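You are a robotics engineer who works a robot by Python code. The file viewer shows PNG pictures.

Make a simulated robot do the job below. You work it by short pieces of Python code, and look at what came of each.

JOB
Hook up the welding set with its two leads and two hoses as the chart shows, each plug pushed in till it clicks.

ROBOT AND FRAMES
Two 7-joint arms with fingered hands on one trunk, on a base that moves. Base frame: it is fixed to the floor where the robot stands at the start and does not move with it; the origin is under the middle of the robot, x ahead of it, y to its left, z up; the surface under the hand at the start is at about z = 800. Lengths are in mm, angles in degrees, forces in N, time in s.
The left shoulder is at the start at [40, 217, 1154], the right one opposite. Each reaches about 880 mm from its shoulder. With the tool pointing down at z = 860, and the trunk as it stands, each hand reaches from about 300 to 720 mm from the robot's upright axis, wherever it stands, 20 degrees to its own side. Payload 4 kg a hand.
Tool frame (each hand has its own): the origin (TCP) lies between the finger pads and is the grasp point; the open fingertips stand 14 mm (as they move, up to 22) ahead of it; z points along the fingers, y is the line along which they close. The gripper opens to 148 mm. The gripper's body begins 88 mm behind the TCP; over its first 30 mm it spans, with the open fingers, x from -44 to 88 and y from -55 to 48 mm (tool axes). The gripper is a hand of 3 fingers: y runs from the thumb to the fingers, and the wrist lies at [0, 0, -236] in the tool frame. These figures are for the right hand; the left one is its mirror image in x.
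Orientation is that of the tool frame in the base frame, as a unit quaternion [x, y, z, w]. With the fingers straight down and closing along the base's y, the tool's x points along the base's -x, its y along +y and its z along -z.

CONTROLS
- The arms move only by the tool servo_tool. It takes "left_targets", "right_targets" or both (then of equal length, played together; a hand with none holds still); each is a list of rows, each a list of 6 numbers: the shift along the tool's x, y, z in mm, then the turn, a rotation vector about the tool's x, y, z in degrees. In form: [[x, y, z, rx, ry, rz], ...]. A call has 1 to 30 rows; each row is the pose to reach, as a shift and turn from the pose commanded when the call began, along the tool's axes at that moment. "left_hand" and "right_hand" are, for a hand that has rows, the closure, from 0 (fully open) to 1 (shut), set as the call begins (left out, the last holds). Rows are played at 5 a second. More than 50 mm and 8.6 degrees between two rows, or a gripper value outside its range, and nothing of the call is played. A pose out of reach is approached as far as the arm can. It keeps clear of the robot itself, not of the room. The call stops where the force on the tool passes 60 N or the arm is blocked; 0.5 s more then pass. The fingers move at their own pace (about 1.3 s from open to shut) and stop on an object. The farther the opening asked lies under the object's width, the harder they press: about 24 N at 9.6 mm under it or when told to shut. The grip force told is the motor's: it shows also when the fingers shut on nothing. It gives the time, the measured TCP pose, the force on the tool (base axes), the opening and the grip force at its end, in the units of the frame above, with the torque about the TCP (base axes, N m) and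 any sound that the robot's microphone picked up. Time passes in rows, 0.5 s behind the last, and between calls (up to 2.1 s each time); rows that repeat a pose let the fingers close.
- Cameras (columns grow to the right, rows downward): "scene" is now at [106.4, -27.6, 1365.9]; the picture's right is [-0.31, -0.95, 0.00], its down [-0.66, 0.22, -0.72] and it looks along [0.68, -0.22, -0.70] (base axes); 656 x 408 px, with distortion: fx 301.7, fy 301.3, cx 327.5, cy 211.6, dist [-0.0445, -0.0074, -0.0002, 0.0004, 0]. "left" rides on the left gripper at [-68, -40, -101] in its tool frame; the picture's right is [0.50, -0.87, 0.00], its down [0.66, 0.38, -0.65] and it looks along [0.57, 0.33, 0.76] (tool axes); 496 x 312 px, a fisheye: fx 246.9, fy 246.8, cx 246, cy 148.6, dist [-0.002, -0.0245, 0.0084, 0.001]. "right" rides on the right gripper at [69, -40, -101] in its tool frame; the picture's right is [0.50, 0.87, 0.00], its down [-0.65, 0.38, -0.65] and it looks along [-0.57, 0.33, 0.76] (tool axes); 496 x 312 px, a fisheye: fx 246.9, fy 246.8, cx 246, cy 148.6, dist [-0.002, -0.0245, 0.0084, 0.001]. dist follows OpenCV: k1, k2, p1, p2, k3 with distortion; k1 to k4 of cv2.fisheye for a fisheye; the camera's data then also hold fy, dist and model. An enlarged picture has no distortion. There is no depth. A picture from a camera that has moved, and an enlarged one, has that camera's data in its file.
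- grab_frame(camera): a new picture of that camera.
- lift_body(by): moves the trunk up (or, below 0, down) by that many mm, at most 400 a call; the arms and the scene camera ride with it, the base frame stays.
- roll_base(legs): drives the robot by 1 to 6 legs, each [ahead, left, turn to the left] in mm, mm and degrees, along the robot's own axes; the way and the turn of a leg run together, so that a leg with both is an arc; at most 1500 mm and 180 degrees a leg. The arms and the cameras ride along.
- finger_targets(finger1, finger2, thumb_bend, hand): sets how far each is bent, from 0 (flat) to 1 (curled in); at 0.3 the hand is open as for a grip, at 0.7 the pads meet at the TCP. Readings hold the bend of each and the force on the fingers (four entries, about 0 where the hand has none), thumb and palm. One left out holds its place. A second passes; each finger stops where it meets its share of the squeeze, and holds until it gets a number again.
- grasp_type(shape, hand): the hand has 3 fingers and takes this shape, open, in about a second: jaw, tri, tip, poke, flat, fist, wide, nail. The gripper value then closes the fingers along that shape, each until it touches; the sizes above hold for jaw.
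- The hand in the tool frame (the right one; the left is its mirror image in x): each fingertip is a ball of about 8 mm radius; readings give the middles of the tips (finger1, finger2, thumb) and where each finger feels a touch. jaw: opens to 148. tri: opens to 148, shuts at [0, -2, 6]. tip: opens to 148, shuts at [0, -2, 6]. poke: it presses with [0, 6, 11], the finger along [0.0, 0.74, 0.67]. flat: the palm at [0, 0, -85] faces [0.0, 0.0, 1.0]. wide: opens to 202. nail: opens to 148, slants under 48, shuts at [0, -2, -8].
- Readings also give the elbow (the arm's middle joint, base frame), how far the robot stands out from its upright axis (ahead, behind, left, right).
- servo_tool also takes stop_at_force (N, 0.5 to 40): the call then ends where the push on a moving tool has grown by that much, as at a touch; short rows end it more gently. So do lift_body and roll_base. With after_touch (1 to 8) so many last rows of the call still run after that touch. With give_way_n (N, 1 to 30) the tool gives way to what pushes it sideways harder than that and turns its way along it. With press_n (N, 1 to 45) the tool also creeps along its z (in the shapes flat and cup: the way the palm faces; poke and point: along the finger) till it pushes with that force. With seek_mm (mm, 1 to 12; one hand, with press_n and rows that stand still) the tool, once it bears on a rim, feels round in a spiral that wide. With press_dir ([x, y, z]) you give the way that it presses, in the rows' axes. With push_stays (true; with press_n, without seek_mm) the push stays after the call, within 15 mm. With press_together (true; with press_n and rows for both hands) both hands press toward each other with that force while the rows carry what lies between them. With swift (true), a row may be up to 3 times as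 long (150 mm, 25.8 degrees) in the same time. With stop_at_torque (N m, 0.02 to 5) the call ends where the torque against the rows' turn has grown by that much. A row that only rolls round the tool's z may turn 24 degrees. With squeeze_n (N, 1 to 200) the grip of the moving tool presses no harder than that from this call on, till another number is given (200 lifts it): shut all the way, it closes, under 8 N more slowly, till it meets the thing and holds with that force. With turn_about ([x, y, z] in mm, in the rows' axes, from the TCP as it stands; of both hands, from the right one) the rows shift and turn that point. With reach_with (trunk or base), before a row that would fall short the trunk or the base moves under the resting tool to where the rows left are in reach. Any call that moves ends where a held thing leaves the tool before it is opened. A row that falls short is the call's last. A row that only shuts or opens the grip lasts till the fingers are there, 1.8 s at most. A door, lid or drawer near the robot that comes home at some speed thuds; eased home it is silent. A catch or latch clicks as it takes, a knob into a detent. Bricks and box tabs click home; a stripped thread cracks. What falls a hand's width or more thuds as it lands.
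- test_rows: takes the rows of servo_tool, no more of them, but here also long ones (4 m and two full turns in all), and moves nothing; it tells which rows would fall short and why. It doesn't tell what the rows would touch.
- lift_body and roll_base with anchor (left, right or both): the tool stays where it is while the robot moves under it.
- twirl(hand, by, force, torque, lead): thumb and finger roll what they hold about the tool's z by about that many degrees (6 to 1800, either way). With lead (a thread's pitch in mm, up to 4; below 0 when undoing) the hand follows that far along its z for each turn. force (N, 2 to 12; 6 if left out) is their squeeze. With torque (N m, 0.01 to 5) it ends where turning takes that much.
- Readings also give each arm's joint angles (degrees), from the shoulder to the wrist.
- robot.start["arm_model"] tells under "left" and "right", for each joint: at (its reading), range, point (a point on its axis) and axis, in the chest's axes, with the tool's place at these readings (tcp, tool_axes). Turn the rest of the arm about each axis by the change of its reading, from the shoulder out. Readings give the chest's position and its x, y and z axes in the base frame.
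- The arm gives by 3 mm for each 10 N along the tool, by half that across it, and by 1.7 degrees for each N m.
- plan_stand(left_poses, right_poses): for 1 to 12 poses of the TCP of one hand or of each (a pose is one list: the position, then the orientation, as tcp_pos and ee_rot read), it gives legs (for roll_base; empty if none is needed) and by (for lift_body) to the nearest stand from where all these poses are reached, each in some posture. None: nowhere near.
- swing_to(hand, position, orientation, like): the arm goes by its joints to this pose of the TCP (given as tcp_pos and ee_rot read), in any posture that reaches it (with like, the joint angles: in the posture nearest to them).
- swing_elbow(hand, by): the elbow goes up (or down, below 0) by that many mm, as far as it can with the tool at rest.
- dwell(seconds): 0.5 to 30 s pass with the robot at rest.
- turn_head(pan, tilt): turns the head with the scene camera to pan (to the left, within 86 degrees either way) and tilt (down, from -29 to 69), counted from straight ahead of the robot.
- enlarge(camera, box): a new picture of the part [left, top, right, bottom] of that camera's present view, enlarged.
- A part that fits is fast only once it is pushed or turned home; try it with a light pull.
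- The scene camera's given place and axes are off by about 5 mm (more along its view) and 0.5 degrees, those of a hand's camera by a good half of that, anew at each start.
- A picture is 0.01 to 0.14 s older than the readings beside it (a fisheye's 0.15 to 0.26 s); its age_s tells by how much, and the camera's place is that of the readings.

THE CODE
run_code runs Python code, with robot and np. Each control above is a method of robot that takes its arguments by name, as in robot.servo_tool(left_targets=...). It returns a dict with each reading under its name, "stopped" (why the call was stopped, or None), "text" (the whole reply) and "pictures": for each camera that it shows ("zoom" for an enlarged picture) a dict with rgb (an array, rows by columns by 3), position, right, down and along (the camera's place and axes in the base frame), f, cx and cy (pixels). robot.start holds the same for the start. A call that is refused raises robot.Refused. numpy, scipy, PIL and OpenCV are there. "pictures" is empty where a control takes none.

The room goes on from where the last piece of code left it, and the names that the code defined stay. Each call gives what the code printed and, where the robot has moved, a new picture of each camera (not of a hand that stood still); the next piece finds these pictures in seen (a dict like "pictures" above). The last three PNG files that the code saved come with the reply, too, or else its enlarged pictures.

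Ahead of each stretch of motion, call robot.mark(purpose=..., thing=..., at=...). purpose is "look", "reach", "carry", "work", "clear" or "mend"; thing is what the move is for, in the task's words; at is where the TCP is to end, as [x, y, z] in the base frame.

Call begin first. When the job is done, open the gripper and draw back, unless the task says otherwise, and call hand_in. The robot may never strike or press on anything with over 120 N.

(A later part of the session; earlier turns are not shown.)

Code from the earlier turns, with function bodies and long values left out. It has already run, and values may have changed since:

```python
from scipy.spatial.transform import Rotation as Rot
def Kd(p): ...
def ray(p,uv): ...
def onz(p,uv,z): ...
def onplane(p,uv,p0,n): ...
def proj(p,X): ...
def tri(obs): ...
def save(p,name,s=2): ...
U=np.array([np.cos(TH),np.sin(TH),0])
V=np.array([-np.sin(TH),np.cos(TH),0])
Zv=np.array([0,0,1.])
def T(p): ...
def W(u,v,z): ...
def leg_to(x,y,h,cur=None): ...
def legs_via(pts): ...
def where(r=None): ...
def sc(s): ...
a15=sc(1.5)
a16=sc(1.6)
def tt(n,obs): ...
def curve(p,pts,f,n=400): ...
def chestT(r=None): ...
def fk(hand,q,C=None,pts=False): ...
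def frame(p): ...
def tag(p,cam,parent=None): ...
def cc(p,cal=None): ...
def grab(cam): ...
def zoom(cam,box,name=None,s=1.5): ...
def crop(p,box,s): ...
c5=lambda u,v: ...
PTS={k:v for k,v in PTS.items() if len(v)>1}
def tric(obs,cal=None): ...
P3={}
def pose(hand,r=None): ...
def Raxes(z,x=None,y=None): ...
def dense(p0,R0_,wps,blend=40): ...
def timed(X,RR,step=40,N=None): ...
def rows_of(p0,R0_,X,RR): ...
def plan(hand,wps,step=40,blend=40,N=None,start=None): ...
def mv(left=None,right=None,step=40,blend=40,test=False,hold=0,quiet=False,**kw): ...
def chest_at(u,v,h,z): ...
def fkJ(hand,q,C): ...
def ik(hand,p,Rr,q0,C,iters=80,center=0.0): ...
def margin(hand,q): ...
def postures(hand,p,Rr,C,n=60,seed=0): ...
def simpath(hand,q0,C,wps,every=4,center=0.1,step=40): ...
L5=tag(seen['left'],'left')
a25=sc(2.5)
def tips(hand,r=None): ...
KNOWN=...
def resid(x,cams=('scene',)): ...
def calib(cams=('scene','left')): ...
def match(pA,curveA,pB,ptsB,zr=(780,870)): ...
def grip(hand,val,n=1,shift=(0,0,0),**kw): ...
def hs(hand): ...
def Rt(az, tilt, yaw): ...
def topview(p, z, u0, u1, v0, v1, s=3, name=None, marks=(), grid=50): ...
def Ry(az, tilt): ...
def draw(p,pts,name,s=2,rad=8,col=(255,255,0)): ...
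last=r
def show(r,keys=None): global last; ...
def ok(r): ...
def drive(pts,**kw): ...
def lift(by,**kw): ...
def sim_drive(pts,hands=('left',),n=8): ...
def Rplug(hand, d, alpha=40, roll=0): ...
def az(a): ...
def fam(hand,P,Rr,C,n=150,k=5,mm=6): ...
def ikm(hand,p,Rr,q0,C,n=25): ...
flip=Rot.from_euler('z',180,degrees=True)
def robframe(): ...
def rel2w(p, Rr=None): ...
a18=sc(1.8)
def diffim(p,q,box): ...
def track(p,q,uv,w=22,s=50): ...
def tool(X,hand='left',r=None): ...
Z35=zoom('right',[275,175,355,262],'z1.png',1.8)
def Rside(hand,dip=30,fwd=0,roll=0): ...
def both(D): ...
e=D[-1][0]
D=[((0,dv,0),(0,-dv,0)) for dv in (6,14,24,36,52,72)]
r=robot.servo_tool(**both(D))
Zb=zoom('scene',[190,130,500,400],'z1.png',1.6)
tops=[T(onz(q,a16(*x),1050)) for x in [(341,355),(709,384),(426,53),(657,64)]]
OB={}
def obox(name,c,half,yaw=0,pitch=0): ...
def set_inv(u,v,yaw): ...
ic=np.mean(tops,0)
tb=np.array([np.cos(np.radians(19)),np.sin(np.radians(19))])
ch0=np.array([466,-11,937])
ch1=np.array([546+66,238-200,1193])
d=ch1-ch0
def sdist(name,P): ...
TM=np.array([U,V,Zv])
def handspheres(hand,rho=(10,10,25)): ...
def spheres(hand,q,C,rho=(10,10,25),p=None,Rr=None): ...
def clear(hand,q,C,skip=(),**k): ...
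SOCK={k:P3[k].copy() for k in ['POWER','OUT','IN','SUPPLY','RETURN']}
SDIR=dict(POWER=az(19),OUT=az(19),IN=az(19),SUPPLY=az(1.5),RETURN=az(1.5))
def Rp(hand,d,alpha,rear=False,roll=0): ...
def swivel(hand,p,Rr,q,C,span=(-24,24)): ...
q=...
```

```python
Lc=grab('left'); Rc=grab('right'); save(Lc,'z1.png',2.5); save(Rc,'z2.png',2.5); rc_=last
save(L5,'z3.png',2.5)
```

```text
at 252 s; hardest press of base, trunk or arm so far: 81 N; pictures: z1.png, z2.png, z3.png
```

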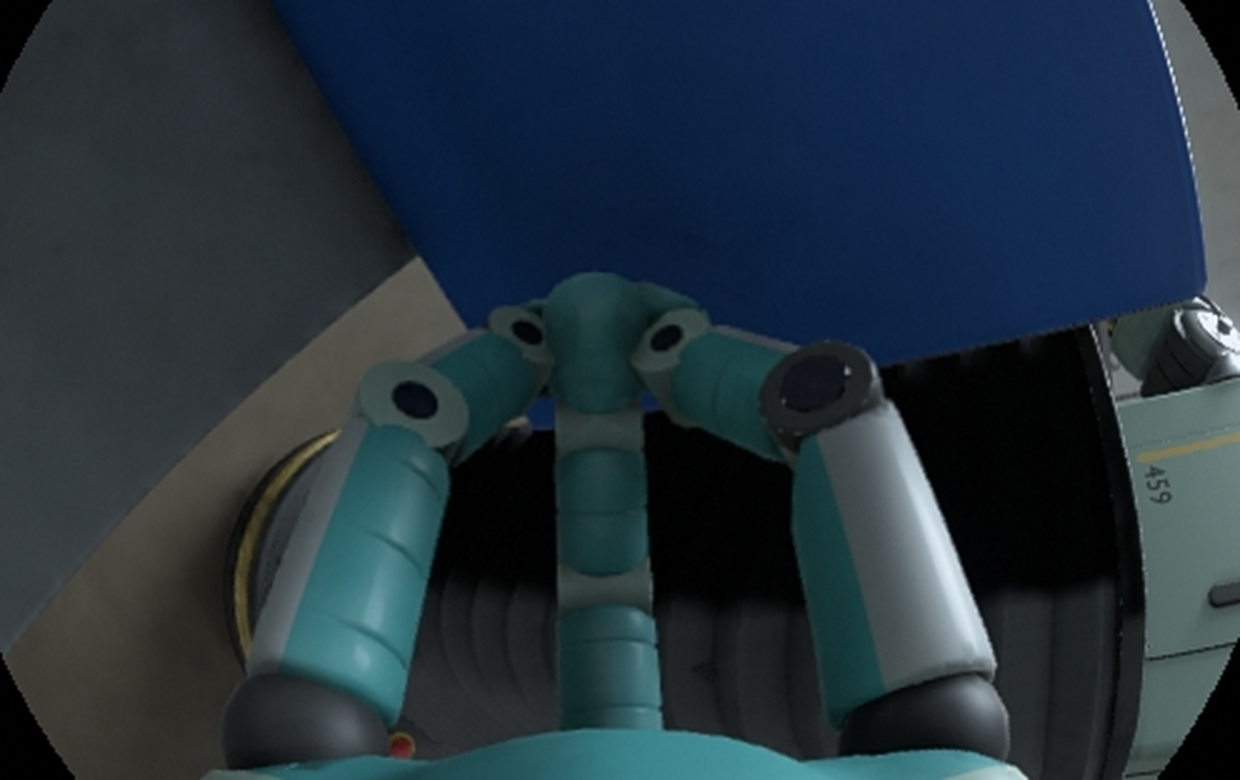

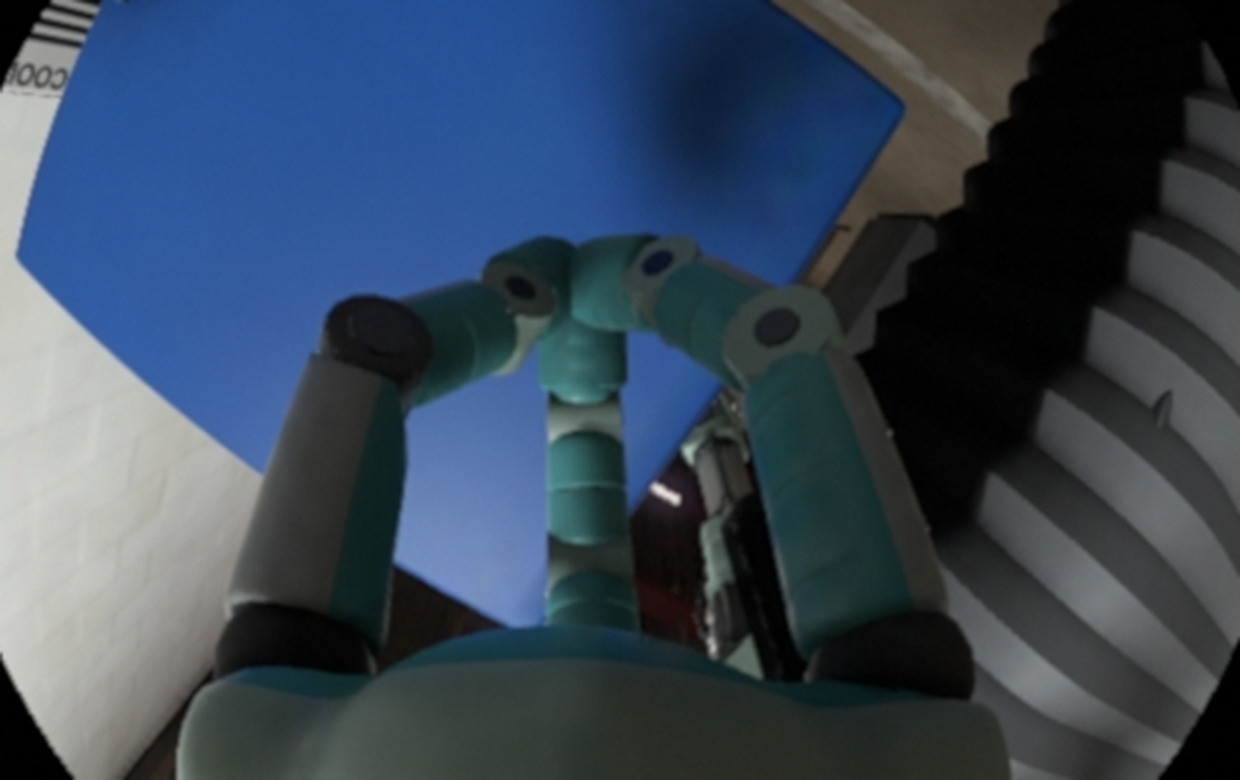

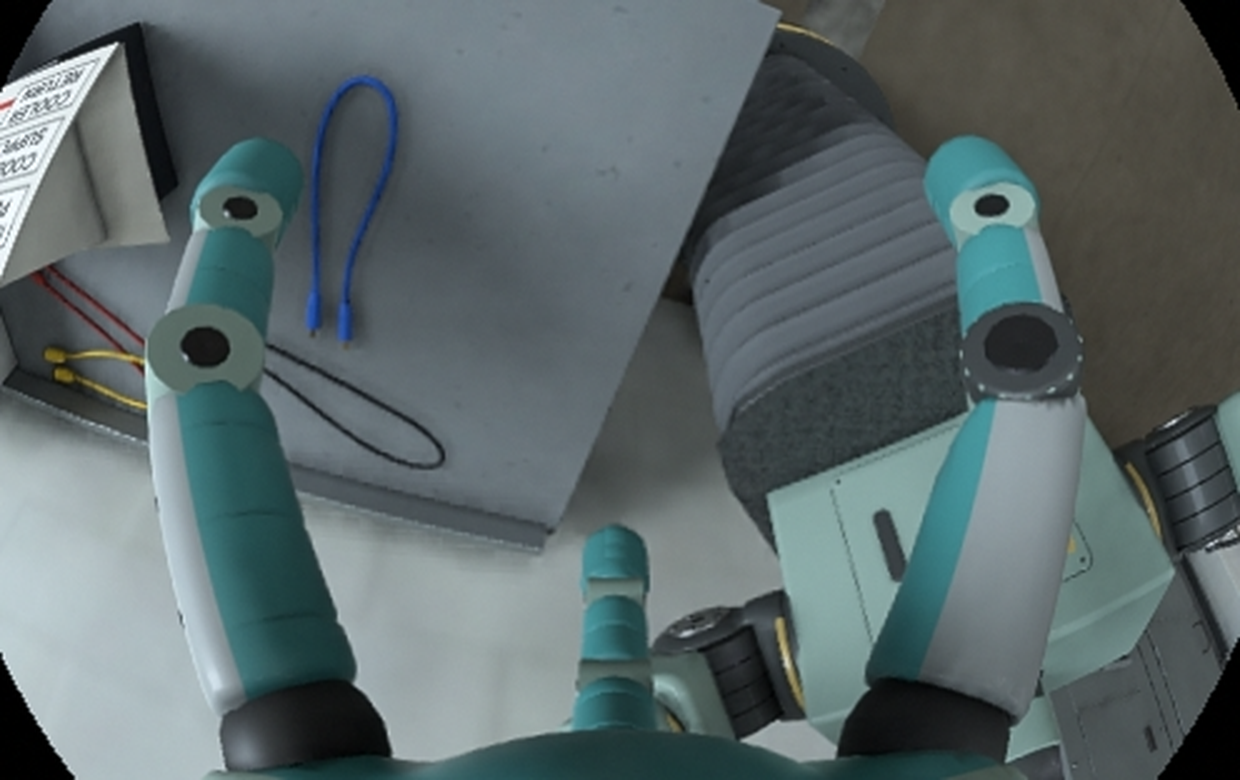

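```python
def bearing(p,uv,base):
    o,v=ray(cc(p),uv); a=np.radians(base[2]); M=np.array([[np.cos(a),np.sin(a)],[-np.sin(a),np.cos(a)]])
    o2=M@(o[:2]-base[:2]); d=M@v[:2]; d/=np.linalg.norm(d); nrm=np.array([-d[1],d[0]]); off=nrm@o2
    if off<0: nrm,off=-nrm,-off
    t=-(o2@d); zz=o[2]+v[2]*t/np.linalg.norm(v[:2])
    return 'normal %.0f deg, extent %.0f, z~%.0f'%(np.degrees(np.arctan2(nrm[1],nrm[0])),off,zz)
b=np.array(rc_['robot x, y, heading'])
for uv in [(1050,20),(1010,98),(965,177),(910,272),(877,318)]: print('R',bearing(Rc,a25(*uv),b))
b5=np.array([839.5,769.0,-147.7])
for uv in [(693,270),(705,350),(717,440)]: print('L5 left',bearing(L5,a25(*uv),b5))
for uv in [(860,105),(920,155)]: print('L5 right',bearing(L5,a25(*uv),b5))
```

```text
R normal 26 deg, extent 228, z~567
R normal 26 deg, extent 228, z~656
R normal 26 deg, extent 228, z~732
R normal 26 deg, extent 226, z~813
R normal 26 deg, extent 228, z~852
L5 left normal 72 deg, extent 202, z~573
L5 left normal 71 deg, extent 203, z~761
L5 left normal 71 deg, extent 205, z~910
L5 right normal -63 deg, extent 194, z~341
L5 right normal -63 deg, extent 198, z~592
at 252 s; hardest press of base, trunk or arm so far: 81 N; pictures: none, as the robot has not moved
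```

```python
def grasp_pose(hand,tip,d,alpha,rear,pin=16,dback=27.3,rad=8.2,rho_f=10.5,roll=0):
    d=np.array(d,float); d/=np.linalg.norm(d); Rr=Rp(hand,d,alpha,rear,roll)
    c=tip-d*(pin+dback)                      # point of the plug's axis opposite the thumb
    return c-Rr.apply([0,rho_f/2-(rad+8),6]),Rr
b1,b2=[(tric(PTS['blue tip%d'%i])[0],tric(PTS['blue back%d'%i])[0]) for i in (1,2)]
print([T(x) for x in b1+b2])
for st in [(20,450,0,1153),(20,480,0,1153),(20,470,0,1200),(20,470,0,1100)]:
    C=chest_at(*st); print(st)
    for hand,b,al,rear,q0 in [('left',b1,30,False,[95,20,-100,60,-120,80,-40]),('right',b2,26,True,[95,20,-100,60,-120,80,100])]:
        d=b[0]-b[1]; d[2]=0; P,Rr=grasp_pose(hand,b[0],d,al,rear); q,m=ikm(hand,P+Zv*3,Rr,q0,C)
        print('  ',hand,q.round(),m,[clear(hand,qq,C,skip=('table',))[0] for qq in swivel(hand,P+Zv*3,Rr,q,C,(-36,36))[::3]])
```

```text
[array([765.2, 406.4, 814.2]), array([701.4, 399.6, 809.6]), array([762.5, 362.7, 812.2]), array([698.6, 362.1, 809.8])]
(20, 450, 0, 1153)
   left [  83.   -7. -108.   47. -132.   71.  -38.] 16 [(128, 'chartbase', 'wrist'), (128, 'chartbase', 'wrist'), (128, 'chartbase', 'wrist'), (128, 'chartbase', 'wrist'), (128, 'chartbase', 'wrist')]
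   right [  85.   12. -106.   63. -129.   68.  132.] 35 [(-31, 'chart', 'fore'), (-35, 'chart', 'elbow'), (-43, 'chart', 'elbow'), (-29, 'chart', 'fore'), (-19, 'chart', 'fore')]
(20, 480, 0, 1153)
   left [  82.  -13. -108.   37. -130.   71.  -42.] 10 [(128, 'chartbase', 'wrist'), (128, 'chartbase', 'wrist'), (128, 'chartbase', 'wrist'), (128, 'chartbase', 'wrist'), (128, 'chartbase', 'wrist')]
   right [  85.   16. -106.   65. -129.   67.  131.] 35 [(-29, 'chart', 'fore'), (-32, 'chart', 'elbow'), (-40, 'chart', 'elbow'), (-25, 'chart', 'fore'), (-15, 'chart', 'fore')]
(20, 470, 0, 1200)
   left [  76.  -14. -108.   31. -131.   65.  -42.] 9 [(128, 'chartbase', 'wrist'), (128, 'chartbase', 'wrist'), (128, 'chartbase', 'wrist'), (128, 'chartbase', 'wrist'), (128, 'chartbase', 'wrist')]
   right [  80.   13. -106.   60. -130.   63.  132.] 34 [(-26, 'chart', 'fore'), (-26, 'chart', 'fore'), (-28, 'chart', 'elbow'), (-20, 'chart', 'fore'), (-11, 'chart', 'fore')]
(20, 470, 0, 1100)
   left [  88.   -9. -107.   46. -129.   75.  -41.] 14 [(128, 'chartbase', 'wrist'), (128, 'chartbase', 'wrist'), (128, 'chartbase', 'wrist'), (128, 'chartbase', 'wrist'), (128, 'chartbase', 'wrist')]
   right [  89.   17. -103.   68. -129.   73.  128.] 35 [(-34, 'chart', 'elbow'), (-44, 'chart', 'elbow'), (-54, 'chart', 'elbow'), (-30, 'chart', 'fore'), (-23, 'chart', 'fore')]
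at 252 s; hardest press of base, trunk or arm so far: 81 N; pictures: none, as the robot has not moved
```

```python
d=b2[0]-b2[1]; d[2]=0; PR,RR2=grasp_pose('right',b2[0],d,26,True)
for st in [(10,560,0,1153),(10,620,0,1153),(0,600,12,1153),(0,640,12,1153),(0,680,15,1153),(0,640,12,1200)]:
    C=chest_at(*st); q,m=ikm('right',PR+Zv*3,RR2,[95,20,-100,60,-120,80,100],C)
    print(st,q.round(),m,[clear('right',qq,C,skip=('table',))[0] for qq in swivel('right',PR+Zv*3,RR2,q,C,(-36,36))[::3]])
```

```text
(10, 560, 0, 1153) [  84.   24. -104.   65. -125.   64.  123.] 39 [(-9, 'chart', 'fore'), (-10, 'chart', 'fore'), (-13, 'chart', 'elbow'), (-4, 'chart', 'fore'), (5, 'chart', 'fore')]
(10, 620, 0, 1153) [  83.   31. -101.   65. -125.   63.  116.] 39 [(9, 'chart', 'fore'), (9, 'chart', 'fore'), (11, 'chart', 'elbow'), (13, 'chart', 'fore'), (20, 'chart', 'fore')]
(0, 600, 12, 1153) [  83.   47. -103.   77. -129.   64.  125.] 35 [(-14, 'chart', 'fore'), (-15, 'chart', 'fore'), (-18, 'chart', 'elbow'), (-10, 'chart', 'fore'), (-3, 'chart', 'fore')]
(0, 640, 12, 1153) [  81.   51.  -99.   76. -128.   63.  119.] 36 [(0, 'chart', 'fore'), (0, 'chart', 'fore'), (0, 'chart', 'elbow'), (3, 'chart', 'fore'), (9, 'chart', 'fore')]
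(0, 680, 15, 1153) [  79.   59.  -96.   77. -126.   62.  115.] 38 [(13, 'chart', 'fore'), (13, 'chart', 'fore'), (16, 'chart', 'fore'), (15, 'chart', 'fore'), (20, 'chart', 'fore')]
(0, 640, 12, 1200) [  76.   49.  -99.   72. -128.   58.  121.] 36 [(6, 'chart', 'fore'), (6, 'chart', 'fore'), (9, 'chart', 'fore'), (9, 'chart', 'fore'), (15, 'chart', 'fore')]
at 252 s; hardest press of base, trunk or arm so far: 81 N; pictures: none, as the robot has not moved
```

```python
out=[]
for u in (-40,-10,15):
  for v in (620,680,740):
    for h in (-10,0,10):
      for zt in (1153,1240):
        C=chest_at(u,v,h,zt); q,m=ikm('right',PR+Zv*3,RR2,[85,30,-100,55,-120,65,110],C,n=8)
        if m<0 or q[3]<22: continue
        q2,m2=ikm('right',PR+Zv*70-U*30,RR2,q,C,n=8)
        out.append((min(clear('right',q,C,skip=('table',))[0][0],clear('right',q2,C,skip=('table',))[0][0]),(u,v,h,zt),round(q[3]),m))
for o in sorted(out,reverse=True)[:16]: print(o)
```

```text
(64, (15, 740, -10, 1153), 40, 44)
(64, (-10, 740, 0, 1240), 30, 50)
(64, (-10, 740, 0, 1153), 48, 51)
(64, (-40, 740, 10, 1240), 34, 58)
(64, (-40, 740, 10, 1153), 50, 51)
(64, (-40, 740, 0, 1153), 24, 47)
(63, (-10, 680, -10, 1153), 29, 34)
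(61, (15, 740, 0, 1240), 47, 50)
(60, (-10, 740, 10, 1240), 52, 52)
(59, (-40, 680, 0, 1153), 36, 47)
(57, (15, 680, -10, 1240), 30, 35)
(53, (15, 740, 0, 1153), 59, 47)
(52, (-10, 740, 10, 1153), 63, 46)
(51, (-10, 680, 0, 1240), 40, 49)
(51, (-40, 680, 10, 1240), 43, 50)
(50, (15, 740, 10, 1240), 62, 45)
at 252 s; hardest press of base, trunk or arm so far: 81 N; pictures: none, as the robot has not moved
```

```python
robot.mark(purpose='reach',thing='blue water hose',at=list(PR))
Pl,Rl_=rel2w((440,250,1170),Rp('left',U,18)); Pr,Rr_=rel2w((440,-250,1170),Rp('right',U,18,True))
wl=[(W(280,-190,1020),Rside('left',55,10,270)),(Pl,Rl_)]; wr=[(W(280,-610,1020),Rside('right',55,10,215)),(Pr,Rr_)]
simpath('left',last['left_joint angles'],chestT(),wl,every=4); simpath('right',last['right_joint angles'],chestT(),wr,every=4)
mv(left=wl,right=wr,test=True)
ok(mv(left=wl,right=wr,left_hand=0.6,right_hand=0.6,step=40))
sim_drive([(-125,50,0),(-35,715,0)],hands=('left','right'),n=3)
```

```text
0 tcp [ 264. -230.  928.] err 0 q [ 43.  77. -64. 127. -65.  32. -76.] elb [  11.  167. 1083.] wr [ 207.  -24. 1027.]
4 tcp [ 284. -188. 1031.] err 0 q [ 81.  70. -64. 128. -99.  86. -53.] elb [  79.  151. 1144.] wr [ 240.  -63. 1226.]
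8 tcp [ 324. -156. 1157.] err 0 q [ 116.   52.  -78.  115. -121.  127.  -69.] elb [ 145.   88. 1268.] wr [ 254. -143. 1381.]
9 tcp [ 328. -153. 1170.] err 0 q [ 119.   51.  -81.  114. -123.  130.  -72.] elb [ 146.   80. 1284.] wr [ 255. -152. 1394.]
0 tcp [ 262. -559.  926.] err 0 q [ 36.  74. -56. 128. -72.  32.  23.] elb [   6. -960. 1066.] wr [ 201. -765. 1023.]
4 tcp [ 277. -600. 1002.] err 0 q [ 66.  73. -57. 130. -97.  73.  67.] elb [  50. -956. 1117.] wr [ 227. -749. 1178.]
8 tcp [ 299. -628. 1084.] err 0 q [  90.   63.  -60.  127. -112.  107.   93.] elb [ 108. -930. 1172.] wr [ 229. -710. 1294.]
12 tcp [ 322. -650. 1162.] err 0 q [ 112.   52.  -73.  116. -127.  134.  104.] elb [ 147. -885. 1259.] wr [ 248. -658. 1385.]
13 tcp [ 325. -653. 1170.] err 0 q [ 115.   51.  -75.  114. -128.  136.  105.] elb [ 148. -880. 1270.] wr [ 252. -652. 1394.]
14 rows; every row is in reach
left fingertips at the last pose, as now bent (base frame): [[269.0, -238.0, 1164.0], [273.0, -252.0, 1180.0], [264.0, -249.0, 1164.0]]
right fingertips at the last pose, as now bent (base frame): [[107.0, -723.0, 1164.0], [116.0, -725.0, 1167.0], [111.0, -731.0, 1162.0]]
t 257.3 stopped: None | base [-114. -399.] -0.4 | L [ 324.1 -154.5 1170.5] F [ 0.9 -0.6  0.2] | R [ 324.1 -654.1 1168.2] F [ 0.2  1.1 -1.1]
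left at [ 324.1 -154.5 1170.5] err [-4.  -2.   0.5] deg 0.2 elbow [ 143.2   78.8 1286.6] q [120.4, 51.2, -80.7, 115.4, -121.7, 129.8, -70.2]
right at [ 324.1 -654.1 1168.2] err [-0.5 -1.6 -1.8] deg 0.3 elbow [ 148.1 -881.7 1271.5] q [115.4, 51.0, -74.5, 114.9, -127.7, 136.1, 105.2]
base [-117. -250.] 0 edge 409 {'left_tcp_pos': [320.0, -4.0], 'left_elbow': [139.0, 229.0], 'right_tcp_pos': [321.0, -503.0], 'right_elbow': [146.0, -731.0]}
base [-121. -100.] 0 edge 410 {'left_tcp_pos': [316.0, 147.0], 'left_elbow': [134.0, 380.0], 'right_tcp_pos': [318.0, -352.0], 'right_elbow': [143.0, -581.0]}
base [-125.   50.] 0 edge 412 {'left_tcp_pos': [311.0, 298.0], 'left_elbow': [129.0, 530.0], 'right_tcp_pos': [315.0, -202.0], 'right_elbow': [140.0, -430.0]}
base [-95. 272.] 0 edge 378 {'left_tcp_pos': [341.0, 520.0], 'left_elbow': [159.0, 752.0], 'right_tcp_pos': [345.0, 20.0], 'right_elbow': [170.0, -209.0]}
base [-65. 493.] 0 edge 344 {'left_tcp_pos': [371.0, 741.0], 'left_elbow': [189.0, 973.0], 'right_tcp_pos': [375.0, 242.0], 'right_elbow': [200.0, 13.0]}
base [-35. 715.] 0 edge 311 {'left_tcp_pos': [401.0, 963.0], 'left_elbow': [219.0, 1195.0], 'right_tcp_pos': [405.0, 463.0], 'right_elbow': [230.0, 235.0]}
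at 257 s; hardest press of base, trunk or arm so far: 81 N; pictures: scene, right, left
```

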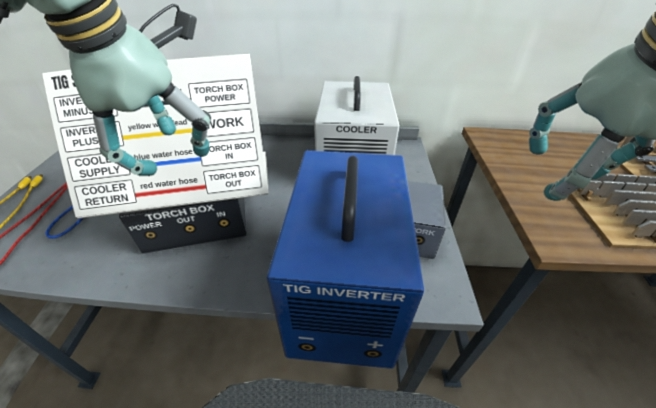

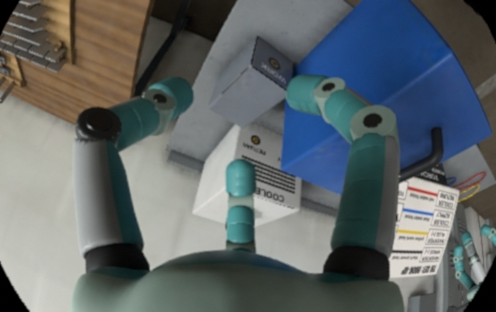

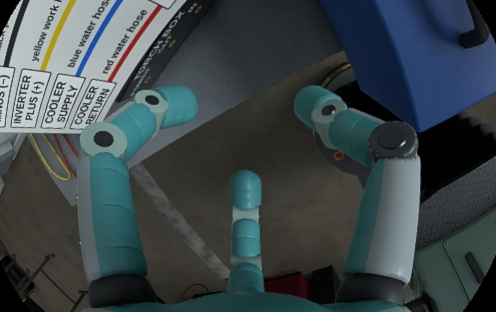

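```python
Zt1=zoom('scene',[130,195,250,255]); Zc1=zoom('right',[225,115,305,195])
drive([(-125,50,0),(-35,715,0)])
r=robot.turn_head(pan=-22,tilt=42); show(r)
S16=grab('scene'); topview(S16,810,250,900,150,760,1.5,'z2.png',grid=50); save(Zt1,'z1.png',1.5); save(Zc1,'z3.png',1.5)
```

```text
t 263.5 stopped: None | base [-30. 694.] 0.3 | L [ 407.9  938.6 1172.3] F [ 0.7 -0.1 -0.3] | R [ 413.7  440.  1168.6] F [-0.5 -0.1  0.8]
t 264.8 stopped: None | base [-30. 694.] 0.3 | L [ 408.5  941.6 1170.7] F [ 0.5  1.3 -0.3] | R [ 414.6  441.5 1168.4] F [ 0.7 -0.4  1.2]
at 265 s; hardest press of base, trunk or arm so far: 81 N; pictures: scene, right, left, z2.png, z1.png, z3.png
```

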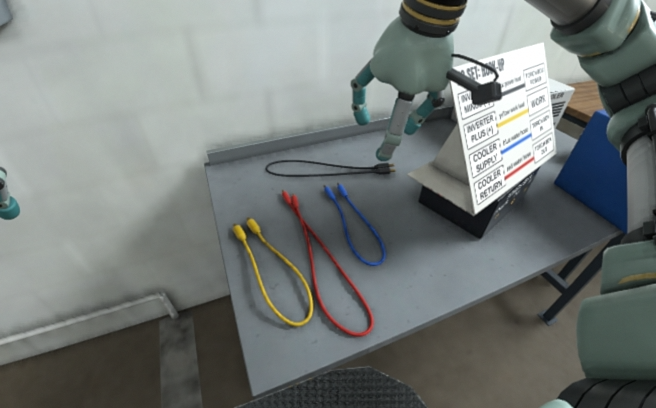

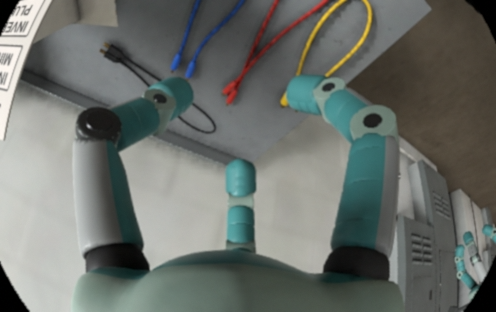

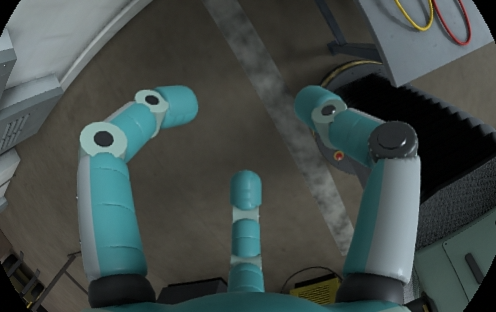

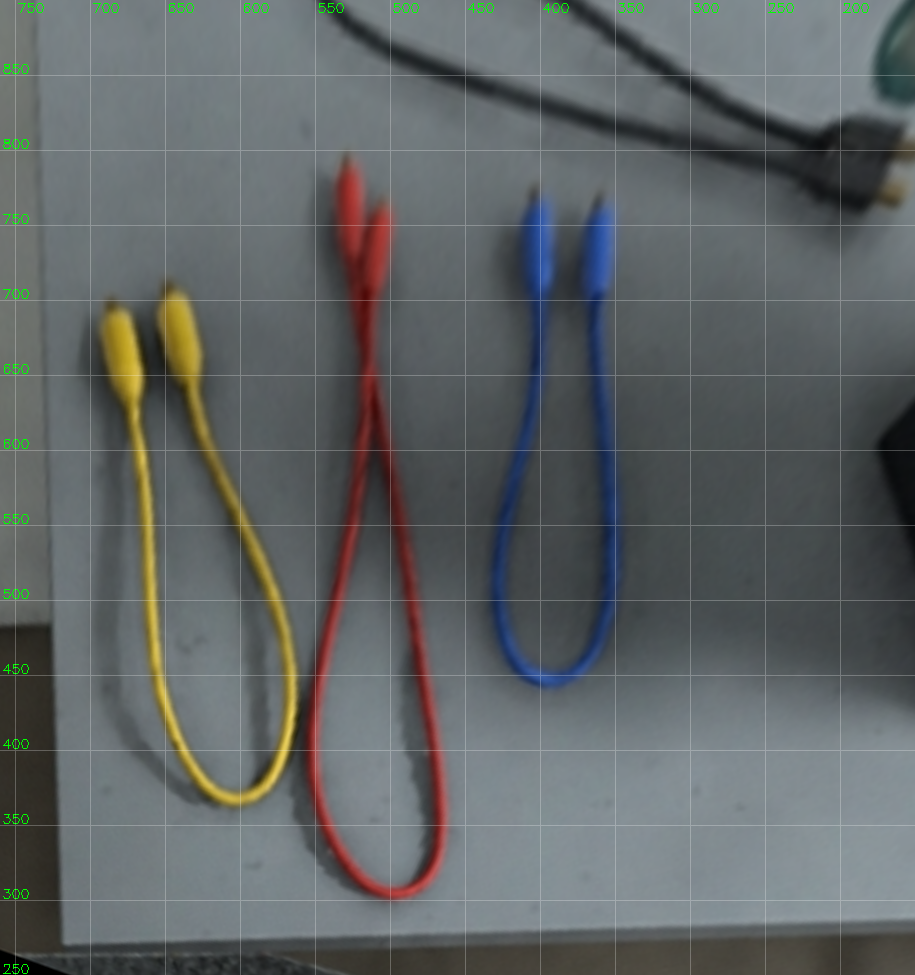

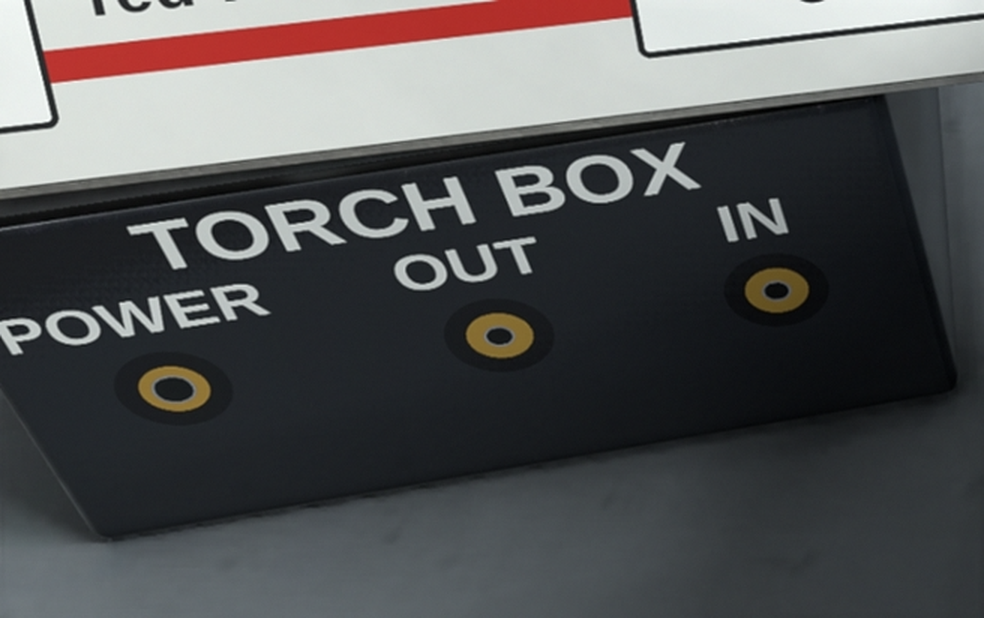

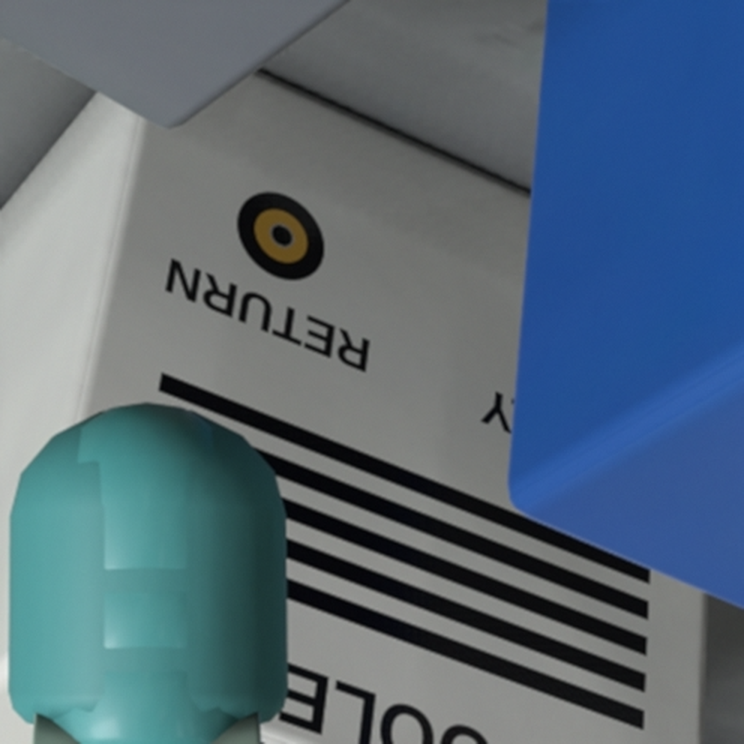

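```python
PTS['POWER'].append((Zt1,a15(174,388))); PTS['OUT'].append((Zt1,a15(499,336))); PTS['IN'].append((Zt1,a15(776,290)))
Zp=zoom('scene',[305,170,375,220])
d=b2[0]-b2[1]; d[2]=0; d/=np.linalg.norm(d); tipR=b2[0].copy(); tipR[2]=810
PR,RR2=grasp_pose('right',tipR,d,26,True,roll=5.5); yR=RR2.apply([0,1,0]); print(T(PR))
wp=[(W(600,400,980),RR2),(PR+yR*2+W(-8,0,40),RR2)]
mv(right=wp,test=True)
ok(mv(right=wp,right_hand=0.68,step=38))
r=robot.finger_targets(finger1=0.685,finger2=0.685,thumb_bend=0.56,hand='right'); show(r); hs('right'); print(clear('right',np.array(r['right_joint angles']),chestT(),skip=('table',)))
Zq=zoom('scene',[300,150,390,220]); Rq=zoom('right',[160,10,340,190])
p,Rr=pose('right'); tp=tips('right'); low=tp+(PR+yR*2-p); print([T(x) for x in low])
draw(Zq,list(low)+list(tp),'z1.png',1.6); draw(Rq,list(low)+list(tp),'z2.png',1.8)
```

```text
[716.5 372.6 816.4]
13 rows; every row is in reach
right fingertips at the last pose, as now bent (base frame): [[768.0, 172.0, 839.0], [824.0, 152.0, 868.0], [780.0, 109.0, 849.0]]
t 268.0 stopped: None | base [-30. 694.] 0.3 | L [ 408.2  941.6 1170.8] F [0.1 0.6 0. ] | R [709.9 375.3 856.9] F [-0.4 -0.7  0.1]
right at [709.9 375.3 856.9] err [1.4 0.7 0.3] deg 0.3 elbow [ 329.1  304.8 1075.9] q [73.8, 32.4, -68.3, 50.9, -132.2, 76.1, 85.9]
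t 269.0 stopped: None | base [-30. 694.] 0.3 | L [ 408.5  941.7 1170.6] F [-1.2 -0.1  1.1] | R [710.1 375.4 856.9] F [0.2 0.5 0.3]
   right w 26.8 F 0.1 bend [0.67, 0.67, 0.56] ff [0.0, 0.1, 0.0, 0.1, 0.0, 0.1] tips [[11.5, 5.6, 6.1], [-12.1, 6.8, 5.4], [-0.2, -33.5, 6.8]] force [0.2 0.5 0.3] tq [0.03, -0.01, -0.01]
[(57, 'chart', 'fore'), (58, 'chartbase', 'cam'), (138, 'torch', 'cam')]
[array([708.7, 381.2, 806.7]), array([729.7, 381.5, 817.7]), array([719.9, 341.9, 807.4])]
at 269 s; hardest press of base, trunk or arm so far: 81 N; pictures: scene, right, z1.png, z2.png
```

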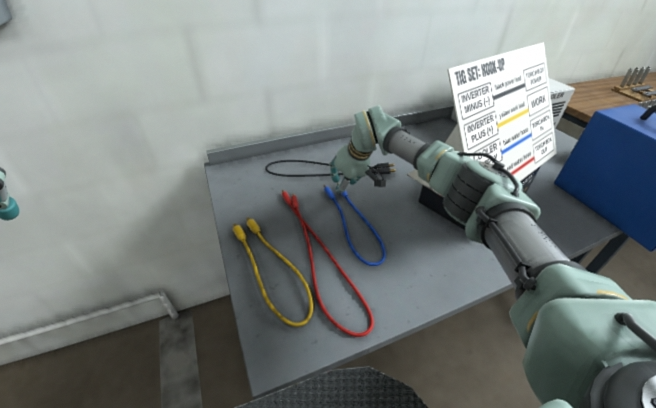

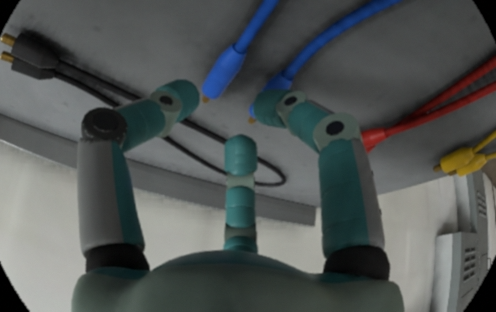

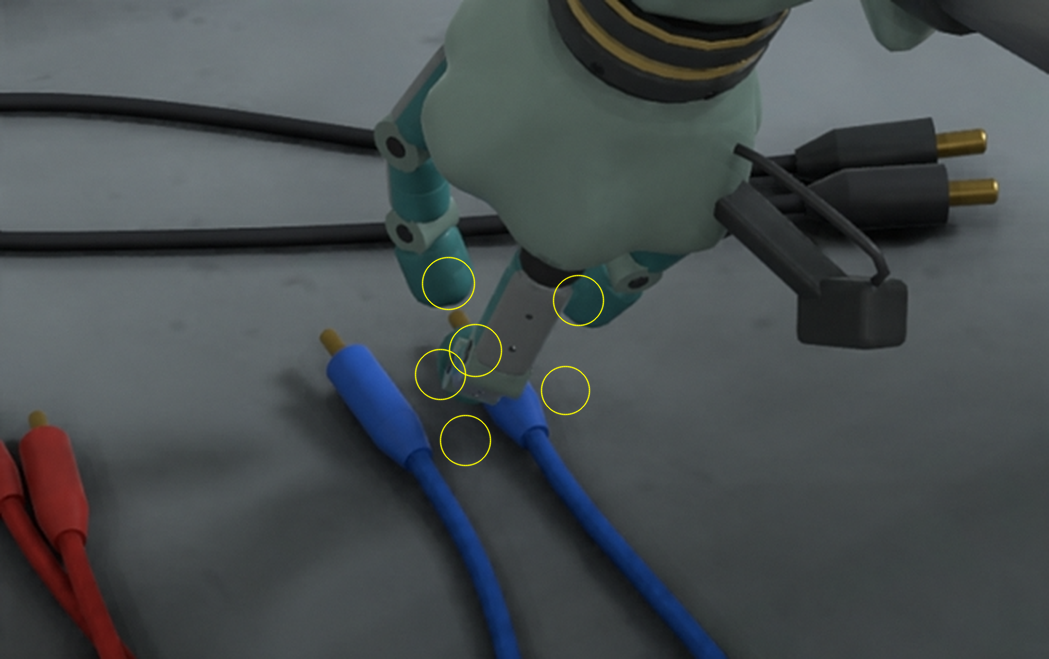

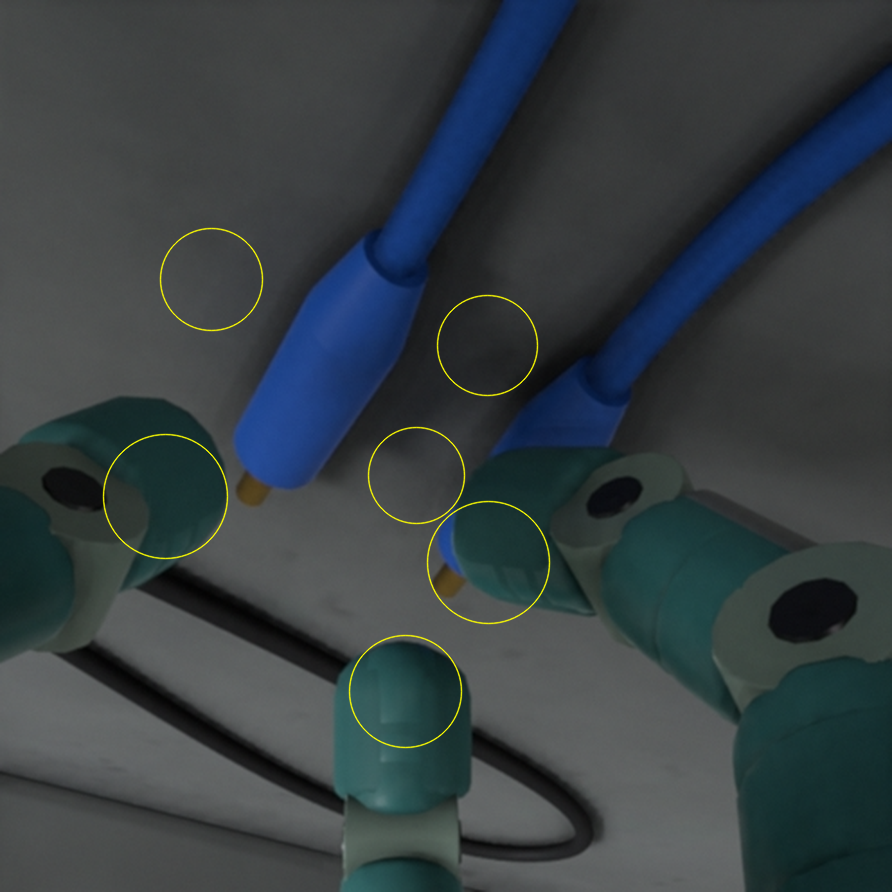

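```python
PTS['blue tip2']+=[(Rq,a18(250,496)),(Zq,a16(457,316))]; PTS['blue back2']+=[(Rq,a18(399,256)),(Zq,a16(535,437))]
PTS['blue tip1']+=[(Rq,a18(445,589)),(Zq,a16(328,336))]; PTS['blue back1']+=[(Rq,a18(607,381)),(Zq,a16(416,459))]
KNOWN+=[(Rq,a18(403,700),tp[1]),(Rq,a18(503,560),tp[0]),(Rq,a18(175,490),tp[2]),(Zq,a16(446,286),tp[1])]
PTS['RETURN']=[(Z35,a18(302,240)),(Zc1,a15(281,235))]
calib(('scene','left','right'))
for k in ['blue tip2','blue back2','blue tip1','blue back1','RETURN','IN','OUT','POWER']:
    X,e=tric(PTS[k]); P3[k]=X; print(k,T(X),e)
for n,o in dict(tip=[(Rq,a18(250,496)),(Zq,a16(457,316))],back=[(Rq,a18(399,256)),(Zq,a16(535,437))]).items(): print(n,T(tric(o)[0]),tric(o)[1],T(onz(cc(Rq),o[0][1],810)))
```

```text
scene [1.33, 1.47, 0.51, 0.29, -0.54, -0.44]
left [2.09, -0.82, -0.15, 0.41, -1.0, 0.07]
right [1.31, 2.44, -3.74, -0.35, 0.67, 0.5]
cost 67.09614087316746
blue tip2 [762.4 362.5 812.2] [0.5, 0.5, 0.3, 0.4, 0.7]
blue back2 [698.7 361.8 809.7] [0.5, 0.8, 0.4, 0.2, 0.2]
blue tip1 [765.3 406.1 814.1] [0.4, 0.6, 0.1, 0.2]
blue back1 [702.2 399.4 809.1] [0.3, 1.1, 0.8, 1.0]
RETURN [ 729.  -445.5  856.1] [0.1, 0.1]
IN [491.1 -93.8 862.3] [1.0, 0.4, 0.5, 0.4, 0.5]
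OUT [464.8 -18.1 862. ] [0.5, 1.0, 0.9, 0.9, 0.7, 0.5]
POWER [435.5  66.8 861.7] [0.8, 1.0, 0.8, 1.1, 0.1, 0.1]
tip [761.2 362.4 813.1] [0.4, 0.4] [765.2 363.4 810. ]
back [698.9 361.7 809.7] [0.1, 0.1] [698.6 361.5 810. ]
at 269 s; hardest press of base, trunk or arm so far: 81 N; pictures: none, as the robot has not moved
```

```python
ok(mv(right=[(PR+yR*1.0+Zv*18,RR2),(PR+yR*0.5+Zv*10,RR2)],step=14,blend=5,quiet=True))
r=mv(right=[(PR+yR*0.3-Zv*3,RR2)],step=3,stop_at_force=2.5); print([T(t) for t in tips('right')]); hs('right')
Rq1=zoom('right',[160,60,340,240],'z1.png',1.5)
r=robot.finger_targets(finger1=0.76,finger2=0.76,thumb_bend=0.76,hand='right'); show(r); hs('right'); print([T(t) for t in tips('right')], r.get('right_touch'))
Rq2=zoom('right',[160,60,340,240],'z2.png',1.5); Zq2=zoom('scene',[310,165,380,215],'z3.png',1.5)
```

```text
right at [715.3 372.9 825.8] err [-1.2 -0.2 -0.7] deg 0.2 elbow [ 329.7  318.2 1059.5] q [71.6, 30.0, -67.4, 45.2, -131.1, 72.1, 83.6]
t 272.8 stopped: stopped in row 6 (right hand): the force on the tool changed by as much as was asked; the commanded pose now lies on the row's line, as far along as the tool got | base [-30. 694.] 0.3 | L [ 408.4  941.7 1170.6] F [-0.6 -0.1 -0.4] | R [716.6 373.4 818.6] F [-0.2  0.4  1.5]
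right at [716.6 373.4 818.6] err [0.1 0.4 5.2] deg 0.6 elbow [ 332.7  319.5 1056.5] q [70.8, 29.6, -66.8, 44.1, -130.5, 70.5, 82.8]
[array([710. , 380.1, 809.6]), array([729.1, 379.7, 819. ]), array([720.3, 340.7, 809.4])]
   right w 25.5 F 0.6 bend [0.68, 0.67, 0.56] ff [0.0, 0.0, 0.0, 0.1, 0.9, 0.1] tips [[10.1, 5.9, 5.7], [-11.2, 6.1, 5.8], [-0.2, -33.5, 6.8]] force [-0.2  0.4  1.5] tq [-0.03, 0.0, -0.03]
t 273.7 stopped: None | base [-30. 694.] 0.3 | L [ 408.2  941.8 1170.8] F [-0.4  0.5 -0.5] | R [716.9 371.9 820.8] F [-0.5 -1.1  4.2]
   right w 14.3 F 2.9 bend [0.72, 0.72, 0.63] ff [0.0, 0.0, 0.0, 0.0, 5.7, 0.0] tips [[5.4, 1.1, 1.6], [-6.2, 1.1, 2.0], [0.5, -26.8, 8.3]] force [-0.5 -1.1  4.2] tq [-0.14, 0.05, -0.07]
[array([712.8, 373.3, 817.1]), array([723.4, 373. , 821.9]), array([720.6, 346. , 810.7])] [None, None, [4.3, -28.0, 17.5]]
at 274 s; hardest press of base, trunk or arm so far: 81 N; pictures: scene, right, z1.png, z2.png, z3.png
```

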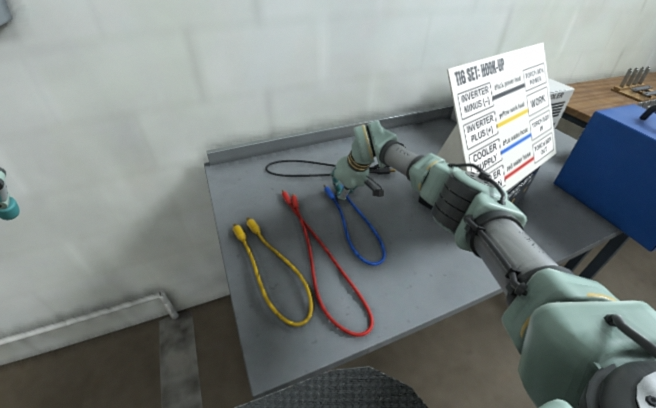

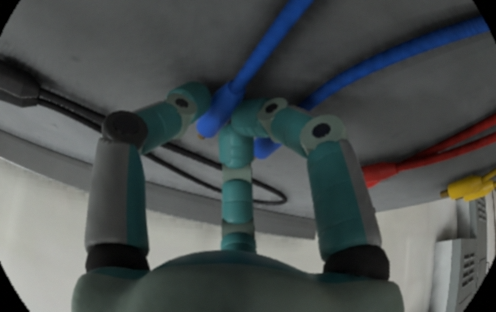

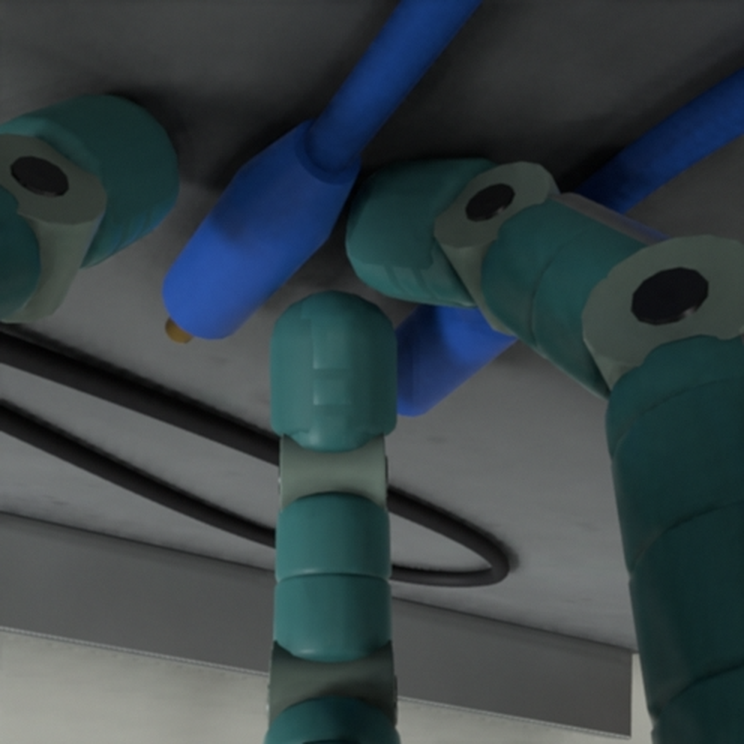

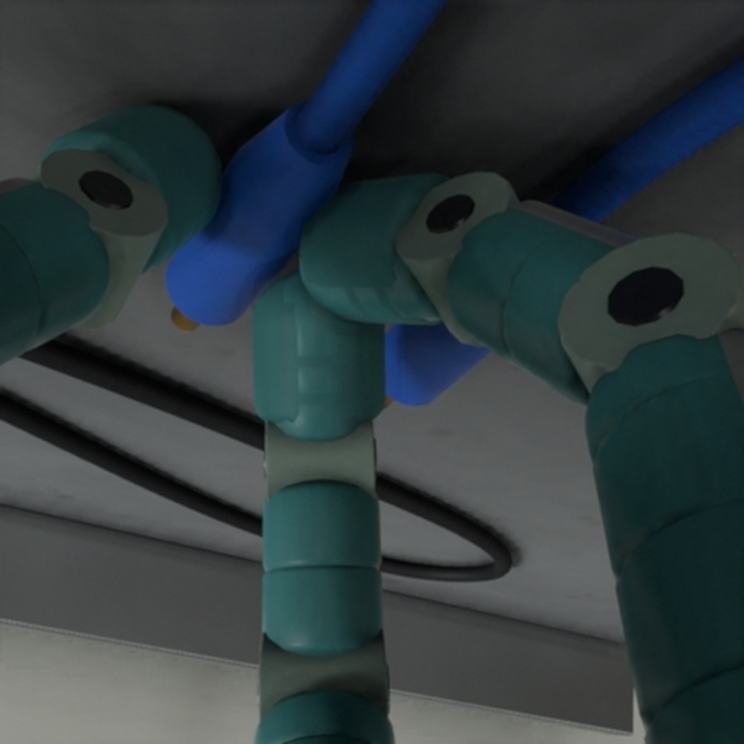

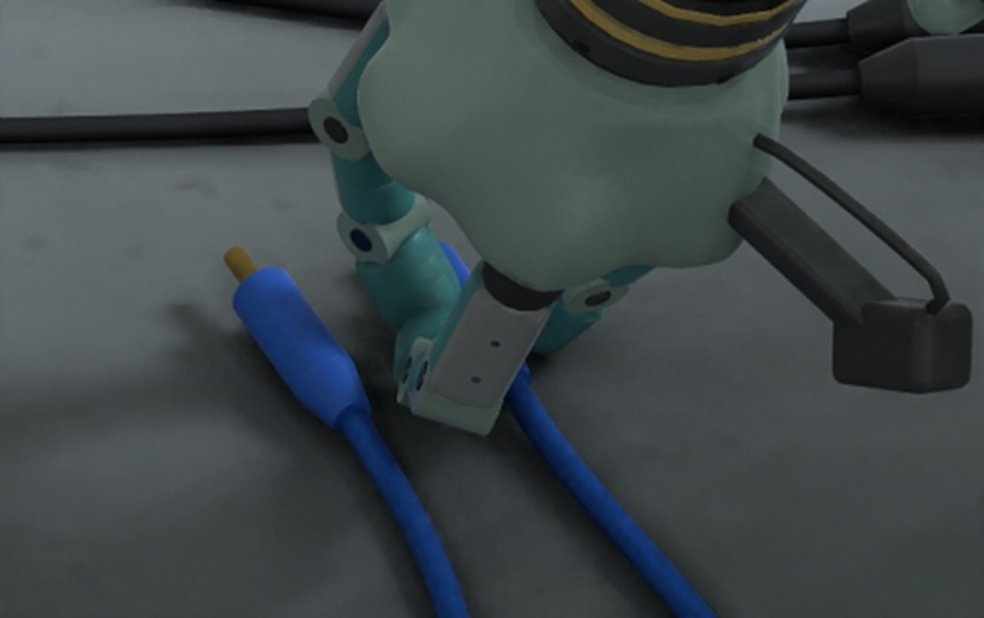

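```python
import inspect
print(last['text'])
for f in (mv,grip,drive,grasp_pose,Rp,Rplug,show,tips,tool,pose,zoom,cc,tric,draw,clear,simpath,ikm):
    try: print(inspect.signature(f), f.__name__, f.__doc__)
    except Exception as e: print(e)
p=grab('right'); save(p,'r0.png') if False else None
from PIL import Image
Image.fromarray(p['rgb']).resize((1488,936),Image.LANCZOS).save('r0.png')
```

```text
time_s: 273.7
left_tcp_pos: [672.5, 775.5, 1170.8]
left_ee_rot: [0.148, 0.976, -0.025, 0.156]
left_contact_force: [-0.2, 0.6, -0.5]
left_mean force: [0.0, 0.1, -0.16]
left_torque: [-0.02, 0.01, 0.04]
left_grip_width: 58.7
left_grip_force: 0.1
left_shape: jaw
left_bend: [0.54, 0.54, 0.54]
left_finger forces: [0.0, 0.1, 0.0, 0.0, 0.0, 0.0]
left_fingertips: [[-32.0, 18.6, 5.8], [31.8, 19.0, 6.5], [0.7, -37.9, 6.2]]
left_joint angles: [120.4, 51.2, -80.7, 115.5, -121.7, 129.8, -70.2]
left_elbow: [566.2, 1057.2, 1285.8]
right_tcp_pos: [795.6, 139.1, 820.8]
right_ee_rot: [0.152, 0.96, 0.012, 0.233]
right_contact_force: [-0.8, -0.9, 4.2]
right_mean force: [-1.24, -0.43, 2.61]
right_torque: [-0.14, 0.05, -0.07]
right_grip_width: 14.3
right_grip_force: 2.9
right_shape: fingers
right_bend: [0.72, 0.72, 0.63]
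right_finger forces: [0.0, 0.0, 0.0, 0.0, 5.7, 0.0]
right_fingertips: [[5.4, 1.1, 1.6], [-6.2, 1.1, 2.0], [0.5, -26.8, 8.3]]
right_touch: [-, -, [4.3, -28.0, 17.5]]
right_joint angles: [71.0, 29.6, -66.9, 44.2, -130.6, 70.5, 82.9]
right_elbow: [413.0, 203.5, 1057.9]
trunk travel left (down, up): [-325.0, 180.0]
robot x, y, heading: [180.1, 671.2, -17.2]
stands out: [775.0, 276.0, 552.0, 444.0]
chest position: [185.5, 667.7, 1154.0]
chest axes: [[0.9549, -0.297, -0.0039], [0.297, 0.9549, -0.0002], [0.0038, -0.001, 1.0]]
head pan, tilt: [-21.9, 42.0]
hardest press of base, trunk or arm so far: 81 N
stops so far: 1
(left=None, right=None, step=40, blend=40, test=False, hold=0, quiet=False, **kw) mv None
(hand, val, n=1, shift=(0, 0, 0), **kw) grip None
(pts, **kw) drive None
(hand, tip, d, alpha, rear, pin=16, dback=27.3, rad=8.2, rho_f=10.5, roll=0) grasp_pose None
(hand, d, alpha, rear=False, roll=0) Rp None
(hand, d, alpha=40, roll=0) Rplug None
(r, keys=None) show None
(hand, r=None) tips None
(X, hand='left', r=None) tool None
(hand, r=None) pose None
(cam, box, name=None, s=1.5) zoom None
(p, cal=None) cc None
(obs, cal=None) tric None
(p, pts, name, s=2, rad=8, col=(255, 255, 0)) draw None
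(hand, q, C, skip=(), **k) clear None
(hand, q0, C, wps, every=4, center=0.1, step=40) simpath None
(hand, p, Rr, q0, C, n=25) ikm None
at 274 s; hardest press of base, trunk or arm so far: 81 N; pictures: r0.png
```

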